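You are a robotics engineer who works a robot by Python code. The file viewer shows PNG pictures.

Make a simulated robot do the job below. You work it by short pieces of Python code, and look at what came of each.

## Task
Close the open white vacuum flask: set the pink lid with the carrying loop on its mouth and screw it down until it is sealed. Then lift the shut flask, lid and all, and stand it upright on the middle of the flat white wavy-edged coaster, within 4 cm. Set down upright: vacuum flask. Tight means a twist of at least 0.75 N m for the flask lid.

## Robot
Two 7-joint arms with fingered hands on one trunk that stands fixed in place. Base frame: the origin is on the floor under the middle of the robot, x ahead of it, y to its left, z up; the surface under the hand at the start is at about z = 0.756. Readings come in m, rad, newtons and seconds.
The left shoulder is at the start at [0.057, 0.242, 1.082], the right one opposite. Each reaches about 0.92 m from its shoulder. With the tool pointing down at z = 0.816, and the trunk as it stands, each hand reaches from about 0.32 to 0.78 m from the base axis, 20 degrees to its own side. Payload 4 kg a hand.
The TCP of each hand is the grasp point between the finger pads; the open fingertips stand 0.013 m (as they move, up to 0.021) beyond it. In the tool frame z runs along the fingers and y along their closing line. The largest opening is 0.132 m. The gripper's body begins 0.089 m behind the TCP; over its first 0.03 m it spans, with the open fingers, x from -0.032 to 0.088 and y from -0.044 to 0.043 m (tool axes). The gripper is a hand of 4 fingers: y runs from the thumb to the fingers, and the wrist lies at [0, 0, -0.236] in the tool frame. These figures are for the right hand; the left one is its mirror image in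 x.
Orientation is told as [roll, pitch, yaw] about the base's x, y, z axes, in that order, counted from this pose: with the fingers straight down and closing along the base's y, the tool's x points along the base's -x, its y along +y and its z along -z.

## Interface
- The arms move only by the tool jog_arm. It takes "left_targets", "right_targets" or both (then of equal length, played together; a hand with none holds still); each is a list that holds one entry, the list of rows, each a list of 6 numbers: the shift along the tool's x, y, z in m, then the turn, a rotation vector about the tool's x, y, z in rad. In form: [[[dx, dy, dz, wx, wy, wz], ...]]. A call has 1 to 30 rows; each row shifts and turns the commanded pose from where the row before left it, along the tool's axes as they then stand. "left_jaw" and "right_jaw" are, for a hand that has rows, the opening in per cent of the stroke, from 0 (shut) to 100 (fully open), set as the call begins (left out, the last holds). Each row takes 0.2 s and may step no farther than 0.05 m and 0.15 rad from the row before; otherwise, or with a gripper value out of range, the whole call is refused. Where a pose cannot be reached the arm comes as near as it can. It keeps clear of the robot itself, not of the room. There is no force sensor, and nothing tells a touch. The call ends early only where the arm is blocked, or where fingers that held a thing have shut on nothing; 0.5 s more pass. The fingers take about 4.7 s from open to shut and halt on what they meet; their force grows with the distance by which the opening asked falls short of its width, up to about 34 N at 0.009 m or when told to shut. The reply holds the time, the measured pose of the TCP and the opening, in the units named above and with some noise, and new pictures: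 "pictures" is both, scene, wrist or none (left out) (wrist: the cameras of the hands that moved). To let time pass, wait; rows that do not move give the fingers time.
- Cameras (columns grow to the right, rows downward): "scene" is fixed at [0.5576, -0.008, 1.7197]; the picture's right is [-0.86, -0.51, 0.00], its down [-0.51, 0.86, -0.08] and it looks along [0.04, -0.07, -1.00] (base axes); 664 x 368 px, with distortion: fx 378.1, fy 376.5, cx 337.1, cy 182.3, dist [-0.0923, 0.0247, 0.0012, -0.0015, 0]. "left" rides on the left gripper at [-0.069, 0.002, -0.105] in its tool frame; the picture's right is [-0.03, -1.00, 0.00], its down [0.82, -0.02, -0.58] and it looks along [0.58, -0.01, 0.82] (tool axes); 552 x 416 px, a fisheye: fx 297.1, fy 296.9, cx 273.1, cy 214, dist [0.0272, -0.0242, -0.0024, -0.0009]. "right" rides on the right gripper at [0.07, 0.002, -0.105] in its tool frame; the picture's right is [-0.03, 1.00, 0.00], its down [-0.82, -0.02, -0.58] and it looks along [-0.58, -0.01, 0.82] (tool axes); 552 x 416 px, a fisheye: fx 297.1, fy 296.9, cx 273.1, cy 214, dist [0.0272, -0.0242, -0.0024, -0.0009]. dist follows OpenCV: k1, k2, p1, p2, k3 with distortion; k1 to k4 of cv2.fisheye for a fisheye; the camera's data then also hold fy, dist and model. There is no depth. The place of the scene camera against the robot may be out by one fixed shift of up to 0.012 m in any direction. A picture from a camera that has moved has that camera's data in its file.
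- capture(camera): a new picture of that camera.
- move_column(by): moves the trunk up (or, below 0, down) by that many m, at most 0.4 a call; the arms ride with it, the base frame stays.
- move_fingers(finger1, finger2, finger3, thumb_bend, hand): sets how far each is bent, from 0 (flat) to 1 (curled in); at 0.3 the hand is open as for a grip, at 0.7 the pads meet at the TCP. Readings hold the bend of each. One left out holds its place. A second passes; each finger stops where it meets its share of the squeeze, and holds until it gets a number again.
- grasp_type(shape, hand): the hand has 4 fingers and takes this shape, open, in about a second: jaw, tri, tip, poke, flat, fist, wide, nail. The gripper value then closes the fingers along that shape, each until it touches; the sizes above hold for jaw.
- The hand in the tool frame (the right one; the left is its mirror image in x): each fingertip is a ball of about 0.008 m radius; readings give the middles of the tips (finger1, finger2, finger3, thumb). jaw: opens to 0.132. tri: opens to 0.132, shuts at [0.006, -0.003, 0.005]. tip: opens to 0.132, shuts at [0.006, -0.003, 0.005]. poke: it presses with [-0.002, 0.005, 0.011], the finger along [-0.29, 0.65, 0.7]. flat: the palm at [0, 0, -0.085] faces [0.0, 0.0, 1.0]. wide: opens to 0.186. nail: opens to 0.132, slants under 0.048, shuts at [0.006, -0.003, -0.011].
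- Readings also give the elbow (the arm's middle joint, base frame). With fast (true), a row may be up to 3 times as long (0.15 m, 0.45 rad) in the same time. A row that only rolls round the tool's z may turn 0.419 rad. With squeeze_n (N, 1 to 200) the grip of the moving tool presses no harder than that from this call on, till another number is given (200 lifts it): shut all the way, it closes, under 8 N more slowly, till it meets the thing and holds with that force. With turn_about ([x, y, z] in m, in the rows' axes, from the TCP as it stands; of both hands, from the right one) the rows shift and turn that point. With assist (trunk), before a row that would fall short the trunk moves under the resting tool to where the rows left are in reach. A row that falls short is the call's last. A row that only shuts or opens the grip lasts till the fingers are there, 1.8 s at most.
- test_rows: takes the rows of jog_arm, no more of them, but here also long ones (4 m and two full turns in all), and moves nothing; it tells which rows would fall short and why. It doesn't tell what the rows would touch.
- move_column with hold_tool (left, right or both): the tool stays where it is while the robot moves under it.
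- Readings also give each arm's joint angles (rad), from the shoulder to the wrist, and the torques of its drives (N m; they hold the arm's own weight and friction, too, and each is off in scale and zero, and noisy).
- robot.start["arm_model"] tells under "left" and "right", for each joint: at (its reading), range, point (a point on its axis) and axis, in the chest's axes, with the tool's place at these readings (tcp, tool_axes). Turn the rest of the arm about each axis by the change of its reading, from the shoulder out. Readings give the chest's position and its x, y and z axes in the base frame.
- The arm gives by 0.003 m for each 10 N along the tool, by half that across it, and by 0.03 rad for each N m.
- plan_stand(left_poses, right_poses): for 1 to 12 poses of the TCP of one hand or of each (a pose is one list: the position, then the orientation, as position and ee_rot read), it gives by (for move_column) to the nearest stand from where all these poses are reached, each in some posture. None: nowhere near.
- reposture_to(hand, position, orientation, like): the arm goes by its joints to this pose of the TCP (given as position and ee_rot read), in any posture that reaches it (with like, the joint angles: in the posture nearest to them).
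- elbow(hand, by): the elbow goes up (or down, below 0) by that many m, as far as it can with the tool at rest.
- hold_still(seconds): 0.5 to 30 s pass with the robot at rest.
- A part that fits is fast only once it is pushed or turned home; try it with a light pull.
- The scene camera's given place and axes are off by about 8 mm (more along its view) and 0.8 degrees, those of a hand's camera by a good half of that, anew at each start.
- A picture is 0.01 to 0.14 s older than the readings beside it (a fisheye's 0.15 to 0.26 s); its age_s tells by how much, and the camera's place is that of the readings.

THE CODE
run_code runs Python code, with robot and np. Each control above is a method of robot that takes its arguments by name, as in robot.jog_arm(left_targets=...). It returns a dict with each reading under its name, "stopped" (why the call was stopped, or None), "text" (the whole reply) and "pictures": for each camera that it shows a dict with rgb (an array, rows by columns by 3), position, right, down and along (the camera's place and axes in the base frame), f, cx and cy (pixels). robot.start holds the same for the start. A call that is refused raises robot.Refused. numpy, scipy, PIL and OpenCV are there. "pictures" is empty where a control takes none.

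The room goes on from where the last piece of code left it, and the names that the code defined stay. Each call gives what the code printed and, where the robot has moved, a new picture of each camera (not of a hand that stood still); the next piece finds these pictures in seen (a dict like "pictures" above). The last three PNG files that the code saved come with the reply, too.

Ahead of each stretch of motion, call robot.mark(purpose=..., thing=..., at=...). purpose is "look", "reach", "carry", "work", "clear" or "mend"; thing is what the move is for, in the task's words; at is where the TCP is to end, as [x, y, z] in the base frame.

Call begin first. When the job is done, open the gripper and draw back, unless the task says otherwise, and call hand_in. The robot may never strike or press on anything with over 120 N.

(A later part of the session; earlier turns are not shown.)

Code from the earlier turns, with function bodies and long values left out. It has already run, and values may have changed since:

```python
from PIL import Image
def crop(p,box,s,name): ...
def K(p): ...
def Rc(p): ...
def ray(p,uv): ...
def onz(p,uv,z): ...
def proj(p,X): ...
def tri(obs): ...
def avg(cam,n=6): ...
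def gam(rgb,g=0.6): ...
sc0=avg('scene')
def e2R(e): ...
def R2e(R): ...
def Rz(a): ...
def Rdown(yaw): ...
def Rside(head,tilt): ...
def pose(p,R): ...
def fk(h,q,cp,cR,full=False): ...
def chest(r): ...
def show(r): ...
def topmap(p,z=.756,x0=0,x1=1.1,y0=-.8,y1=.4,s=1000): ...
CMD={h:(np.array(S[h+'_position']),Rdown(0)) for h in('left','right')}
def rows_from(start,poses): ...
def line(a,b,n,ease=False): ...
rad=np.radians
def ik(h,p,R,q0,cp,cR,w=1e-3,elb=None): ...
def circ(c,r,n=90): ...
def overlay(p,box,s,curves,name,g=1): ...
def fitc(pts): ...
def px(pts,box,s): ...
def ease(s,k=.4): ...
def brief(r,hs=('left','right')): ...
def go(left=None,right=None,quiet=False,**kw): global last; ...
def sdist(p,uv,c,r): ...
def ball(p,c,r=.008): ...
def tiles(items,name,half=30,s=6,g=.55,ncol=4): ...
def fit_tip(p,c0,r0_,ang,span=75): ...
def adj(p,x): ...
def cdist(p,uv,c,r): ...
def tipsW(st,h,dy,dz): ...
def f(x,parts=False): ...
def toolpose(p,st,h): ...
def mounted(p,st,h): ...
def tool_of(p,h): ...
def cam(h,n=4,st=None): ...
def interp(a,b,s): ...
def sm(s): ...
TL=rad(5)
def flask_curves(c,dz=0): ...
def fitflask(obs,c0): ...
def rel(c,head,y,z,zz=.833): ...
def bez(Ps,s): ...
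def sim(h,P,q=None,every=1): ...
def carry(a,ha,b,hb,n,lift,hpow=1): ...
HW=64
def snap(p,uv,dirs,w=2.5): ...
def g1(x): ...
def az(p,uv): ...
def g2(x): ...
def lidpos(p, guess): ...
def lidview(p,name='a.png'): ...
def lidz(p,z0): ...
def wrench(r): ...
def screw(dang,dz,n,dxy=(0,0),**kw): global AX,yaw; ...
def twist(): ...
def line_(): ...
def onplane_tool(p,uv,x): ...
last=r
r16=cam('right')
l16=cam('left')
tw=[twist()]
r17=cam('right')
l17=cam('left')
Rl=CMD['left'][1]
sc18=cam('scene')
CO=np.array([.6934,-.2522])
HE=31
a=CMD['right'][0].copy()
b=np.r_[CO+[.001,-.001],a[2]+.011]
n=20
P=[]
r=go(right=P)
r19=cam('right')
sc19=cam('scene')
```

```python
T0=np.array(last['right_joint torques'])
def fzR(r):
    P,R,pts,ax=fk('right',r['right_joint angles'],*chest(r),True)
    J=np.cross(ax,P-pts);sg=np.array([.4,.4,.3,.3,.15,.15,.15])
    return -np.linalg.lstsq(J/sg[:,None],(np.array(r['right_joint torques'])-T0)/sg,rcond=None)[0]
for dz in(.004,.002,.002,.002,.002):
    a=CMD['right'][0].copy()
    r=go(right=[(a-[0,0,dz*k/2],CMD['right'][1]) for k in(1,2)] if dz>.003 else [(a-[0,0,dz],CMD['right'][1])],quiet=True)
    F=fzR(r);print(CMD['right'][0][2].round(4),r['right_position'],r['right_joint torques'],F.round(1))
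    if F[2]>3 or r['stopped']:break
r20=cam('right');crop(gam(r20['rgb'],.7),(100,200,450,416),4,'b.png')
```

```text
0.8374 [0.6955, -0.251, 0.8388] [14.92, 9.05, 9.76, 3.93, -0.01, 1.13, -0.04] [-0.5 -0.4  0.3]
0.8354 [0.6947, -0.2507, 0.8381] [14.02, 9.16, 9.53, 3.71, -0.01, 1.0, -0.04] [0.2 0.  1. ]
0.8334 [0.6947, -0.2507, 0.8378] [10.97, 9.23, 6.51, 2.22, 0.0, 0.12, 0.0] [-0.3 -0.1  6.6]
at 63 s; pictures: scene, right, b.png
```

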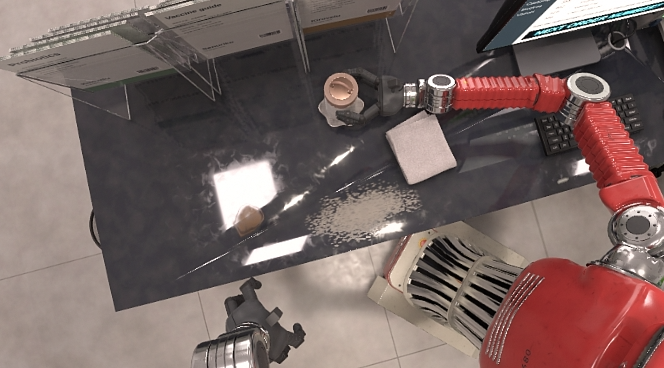

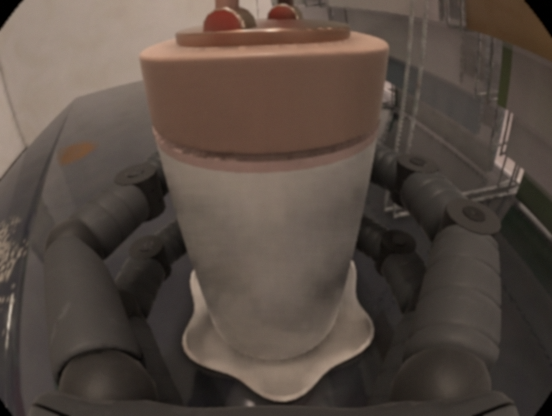

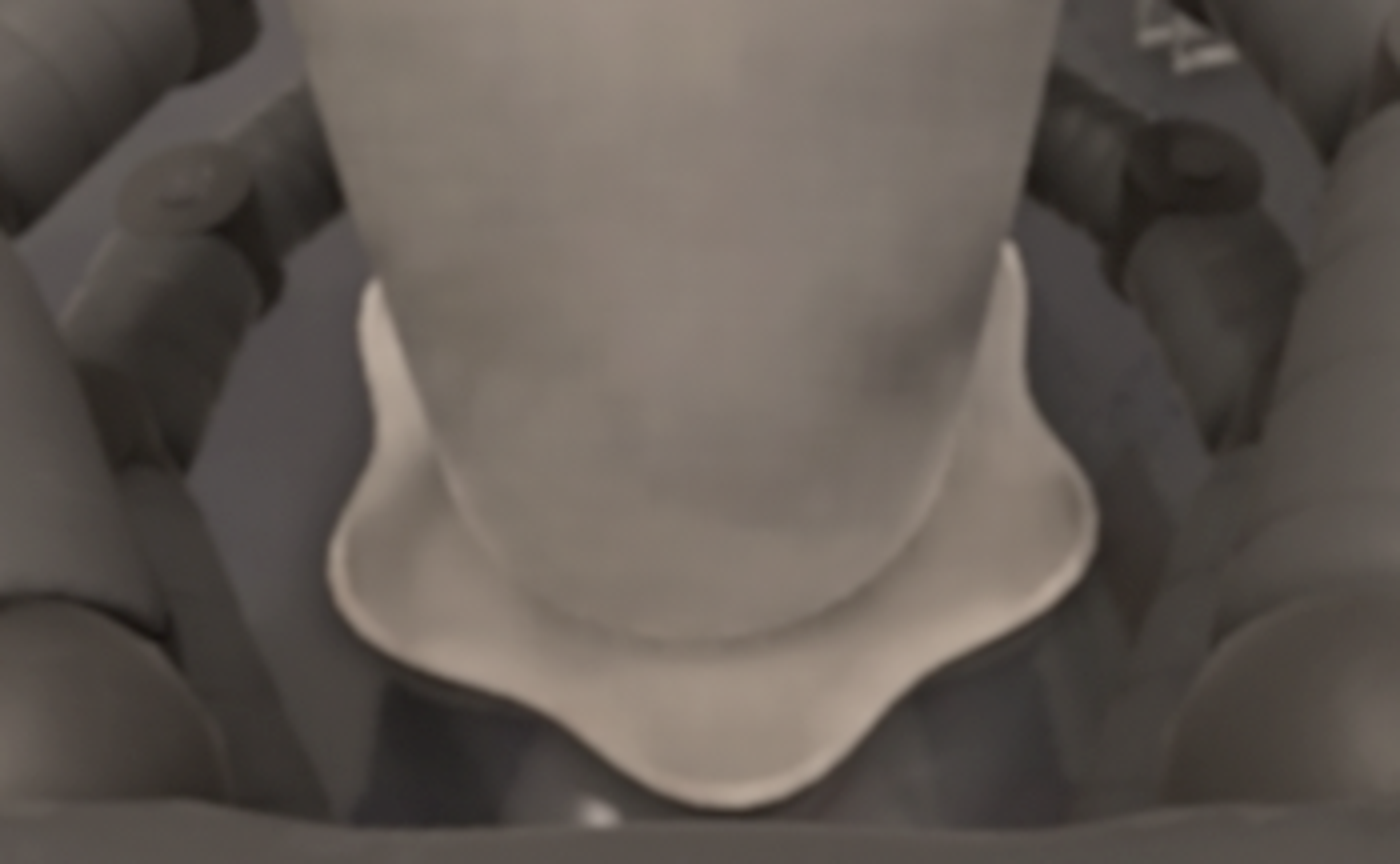

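```python
a=CMD['right'][0].copy();P=[]
for i in range(1,11):
    s_=sm(i/10);h=rad(HE-10*s_);P.append((a-.115*s_*np.array([np.cos(h),np.sin(h),0])+[0,0,.075*s_**1.3],Rside(h,TL)))
sim('right',P,None,2)
tr=robot.test_rows(right_targets=[rows_from(CMD['right'],P)]);print(tr['text'])
robot.mark(purpose='clear',thing='vacuum flask',at=P[-1][0].tolist())
r=go(right=[CMD['right']],right_jaw=84,quiet=True);print(r['right_gripper_width'])
assert r['right_gripper_width']>.1 and 'every row is in reach' in tr['text']
r=go(right=P)
r21=cam('right');sc21=cam('scene')
crop(sc21,(290,40,480,170),6,'a.png');crop(gam(r21['rgb'],.7),(150,50,400,330),4,'b.png')
Image.fromarray(np.vstack([sc0['rgb'],sc21['rgb']])).resize((1195,1325),Image.BICUBIC).save('c.png')
```

```text
[ 0.692 -0.255  0.834] [ 0.71  0.94 -0.83  1.65  0.14  0.01  2.47] 0.0 [ 0.196 -0.514  0.902]
[ 0.673 -0.265  0.844] [ 0.61  0.97 -0.72  1.75  0.13 -0.05  2.47] 0.0 [ 0.174 -0.523  0.899]
[ 0.643 -0.278  0.864] [ 0.45  1.02 -0.56  1.9   0.1  -0.14  2.49] 0.0 [ 0.142 -0.535  0.901]
[ 0.612 -0.289  0.888] [ 0.29  1.07 -0.39  2.06  0.07 -0.25  2.54] 0.0 [ 0.112 -0.546  0.907]
[ 0.59  -0.294  0.906] [ 0.18  1.1  -0.27  2.16  0.05 -0.32  2.57] 0.0 [ 0.093 -0.552  0.914]
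[ 0.587 -0.294  0.908] [ 0.17  1.1  -0.25  2.17  0.05 -0.33  2.58] 0.0 [ 0.09  -0.553  0.915]
every row is in reach
right fingertips at the last pose, as now bent (base frame): [[0.606, -0.329, 0.928], [0.603, -0.33, 0.892], [0.573, -0.252, 0.892], [0.576, -0.251, 0.928]]
0.1098
t 66.9 stopped None chest [0.0383, -0.0003, 1.0841]
left pos [0.5775, 0.2121, 1.0509] err [-0.0025  0.0021  0.0009] roterr [0.001 0.003 0.   ] w 0.0871
   q [2.217, 0.604, -1.766, 1.4, -1.182, 1.737, 0.508] tau [13.75, -1.42, 6.16, -2.12, -0.04, 0.2, -0.32] elbow [0.3304, 0.4174, 1.2247]
   tips [[-0.0177, 0.0519, 0.0048], [0.0175, 0.0525, 0.005], [0.0172, -0.0526, 0.0053], [-0.0183, -0.0511, 0.0063]] [0.43, 0.44, 0.43, 0.44]
right pos [0.5864, -0.295, 0.9114] err [-0.0006 -0.0006  0.003 ] roterr [-0.     0.005  0.004] w 0.1098
   q [0.175, 1.119, -0.26, 2.183, 0.051, -0.337, 2.597] tau [8.24, 12.15, 7.39, 3.06, -0.38, 0.65, -0.02] elbow [0.0937, -0.5561, 0.921]
   tips [[0.0185, 0.0648, 0.0046], [-0.0178, 0.0623, 0.0056], [-0.0186, -0.0632, 0.0048], [0.0181, -0.0633, 0.0048]] [0.36, 0.36, 0.36, 0.37]
at 67 s; pictures: scene, right, a.png, b.png, c.png
```

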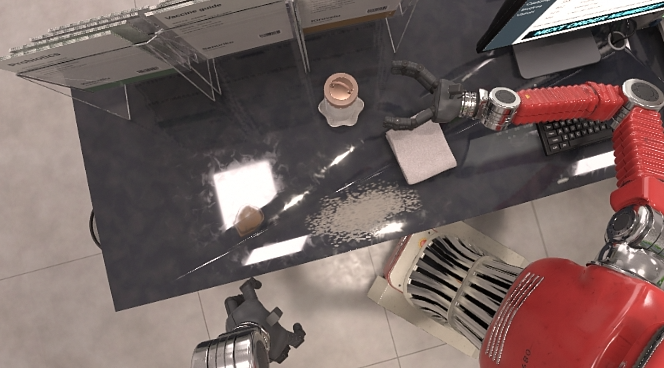

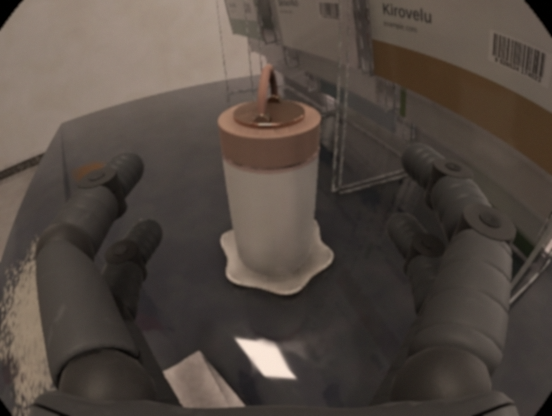

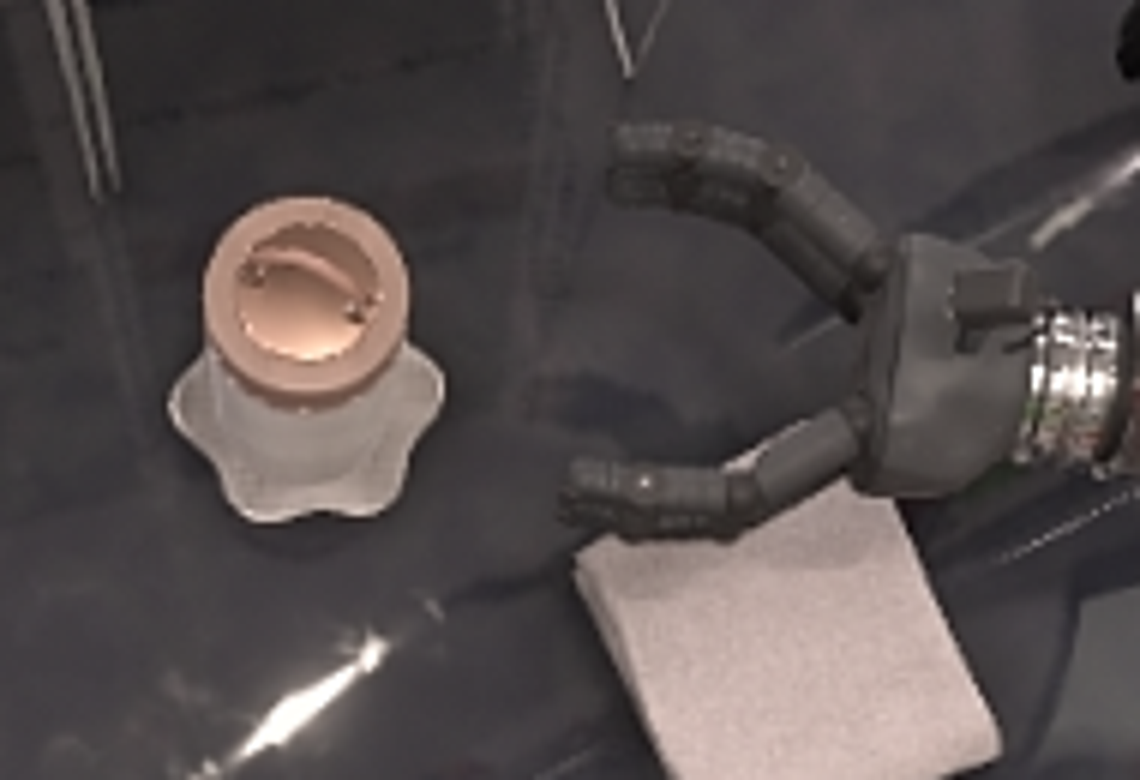

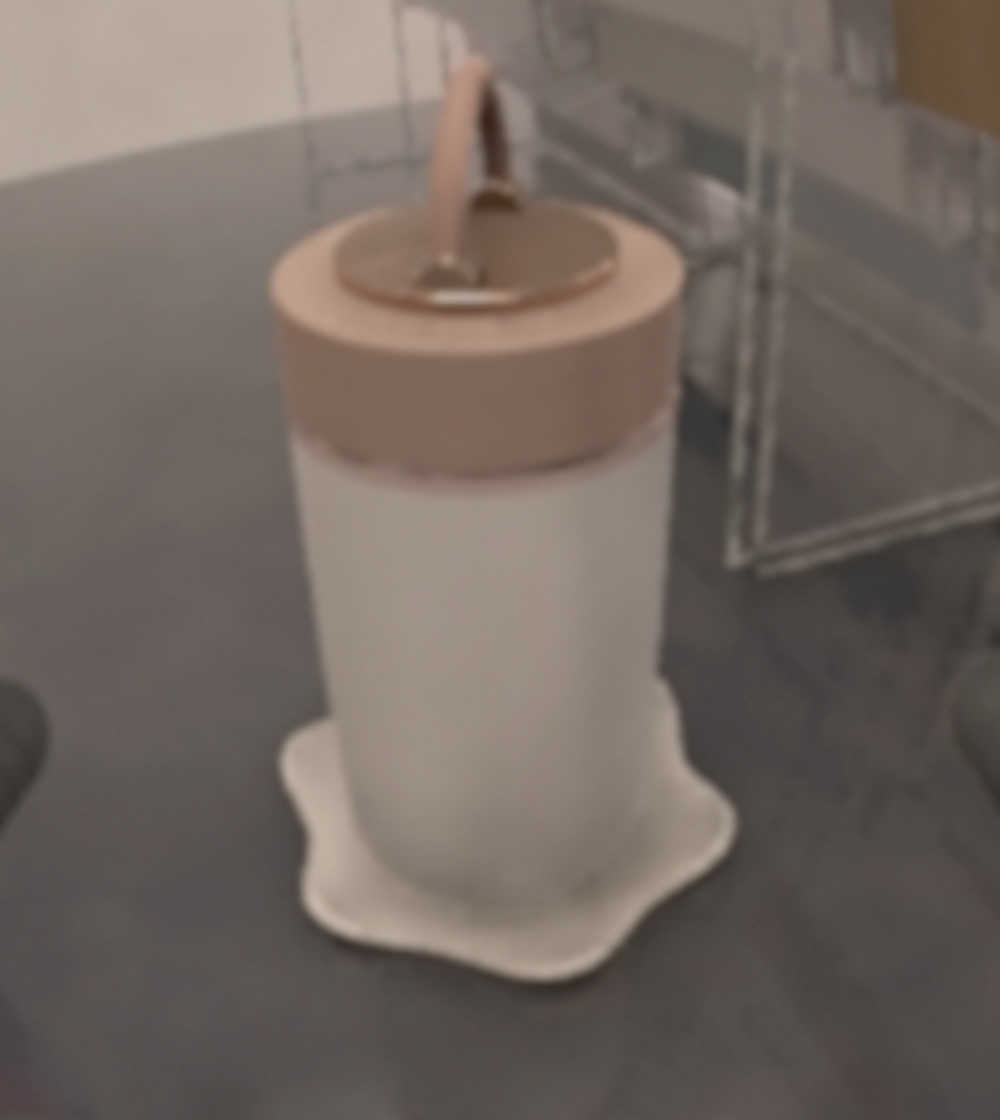

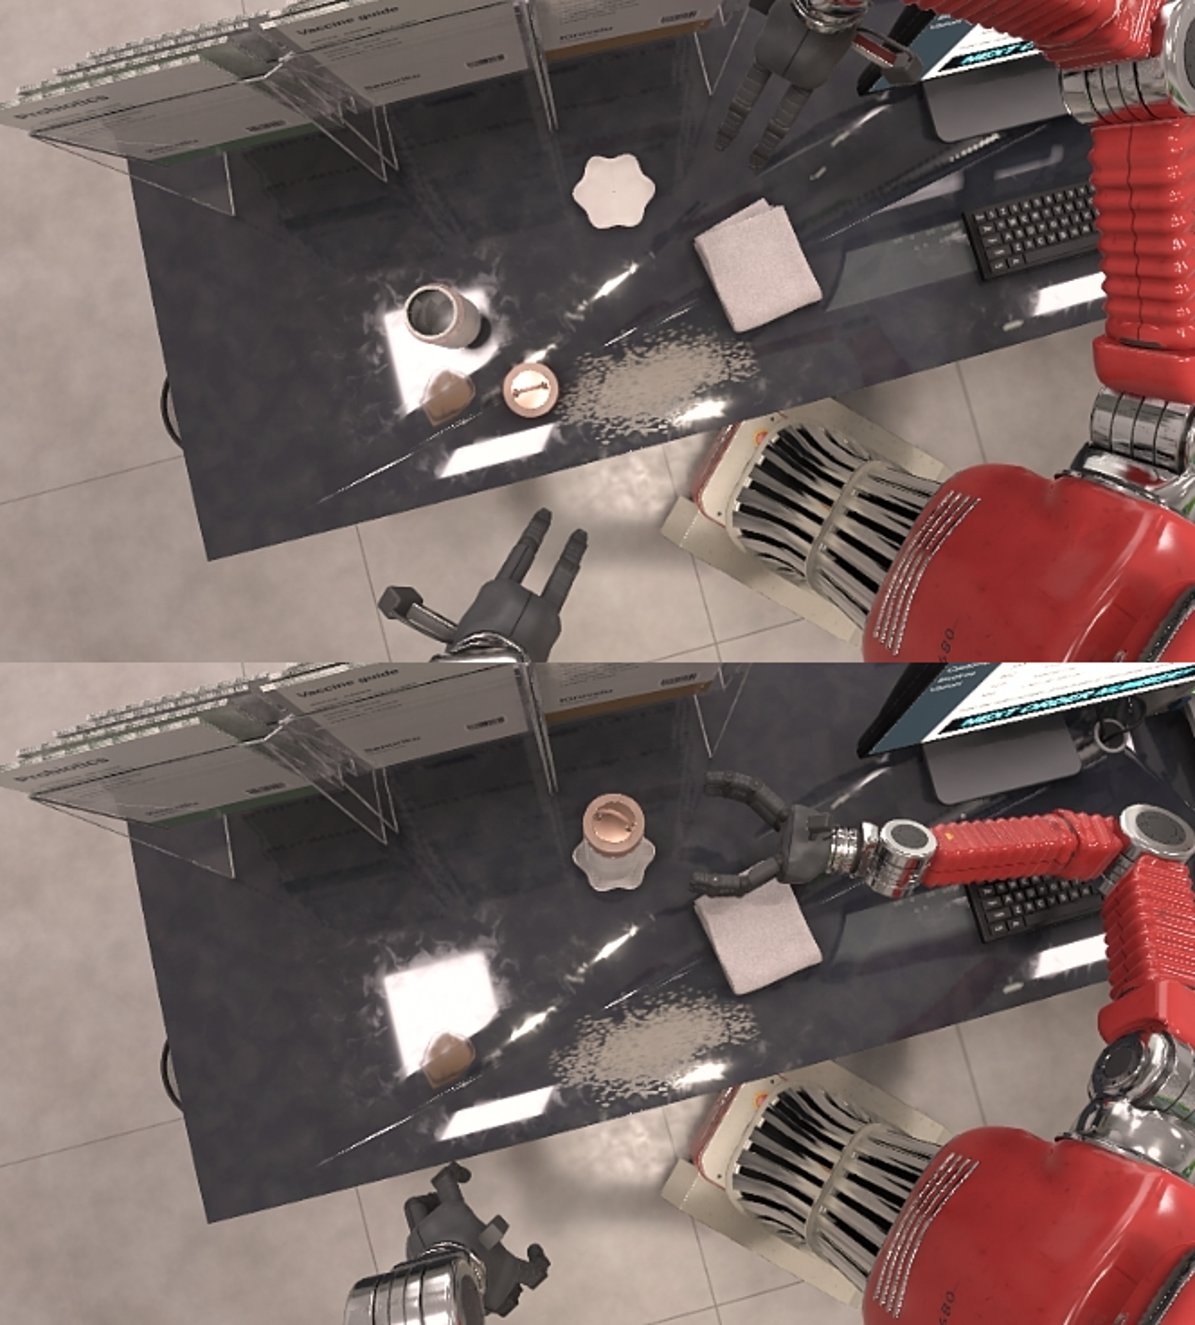

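```python
f_=onz(sc21,px([(306,296)],(290,40),6),.903);c_=onz(sc21,(340.7,105.8),.762);print(f_,c_,np.linalg.norm((f_-c_)[:2]))
```

```text
[ 0.6951 -0.2484  0.903 ] [ 0.6938 -0.2511  0.762 ] 0.002968287642456672
at 67 s; pictures: none, as the robot has not moved
```

Request:
hand_in()

```text
Handed in.
```

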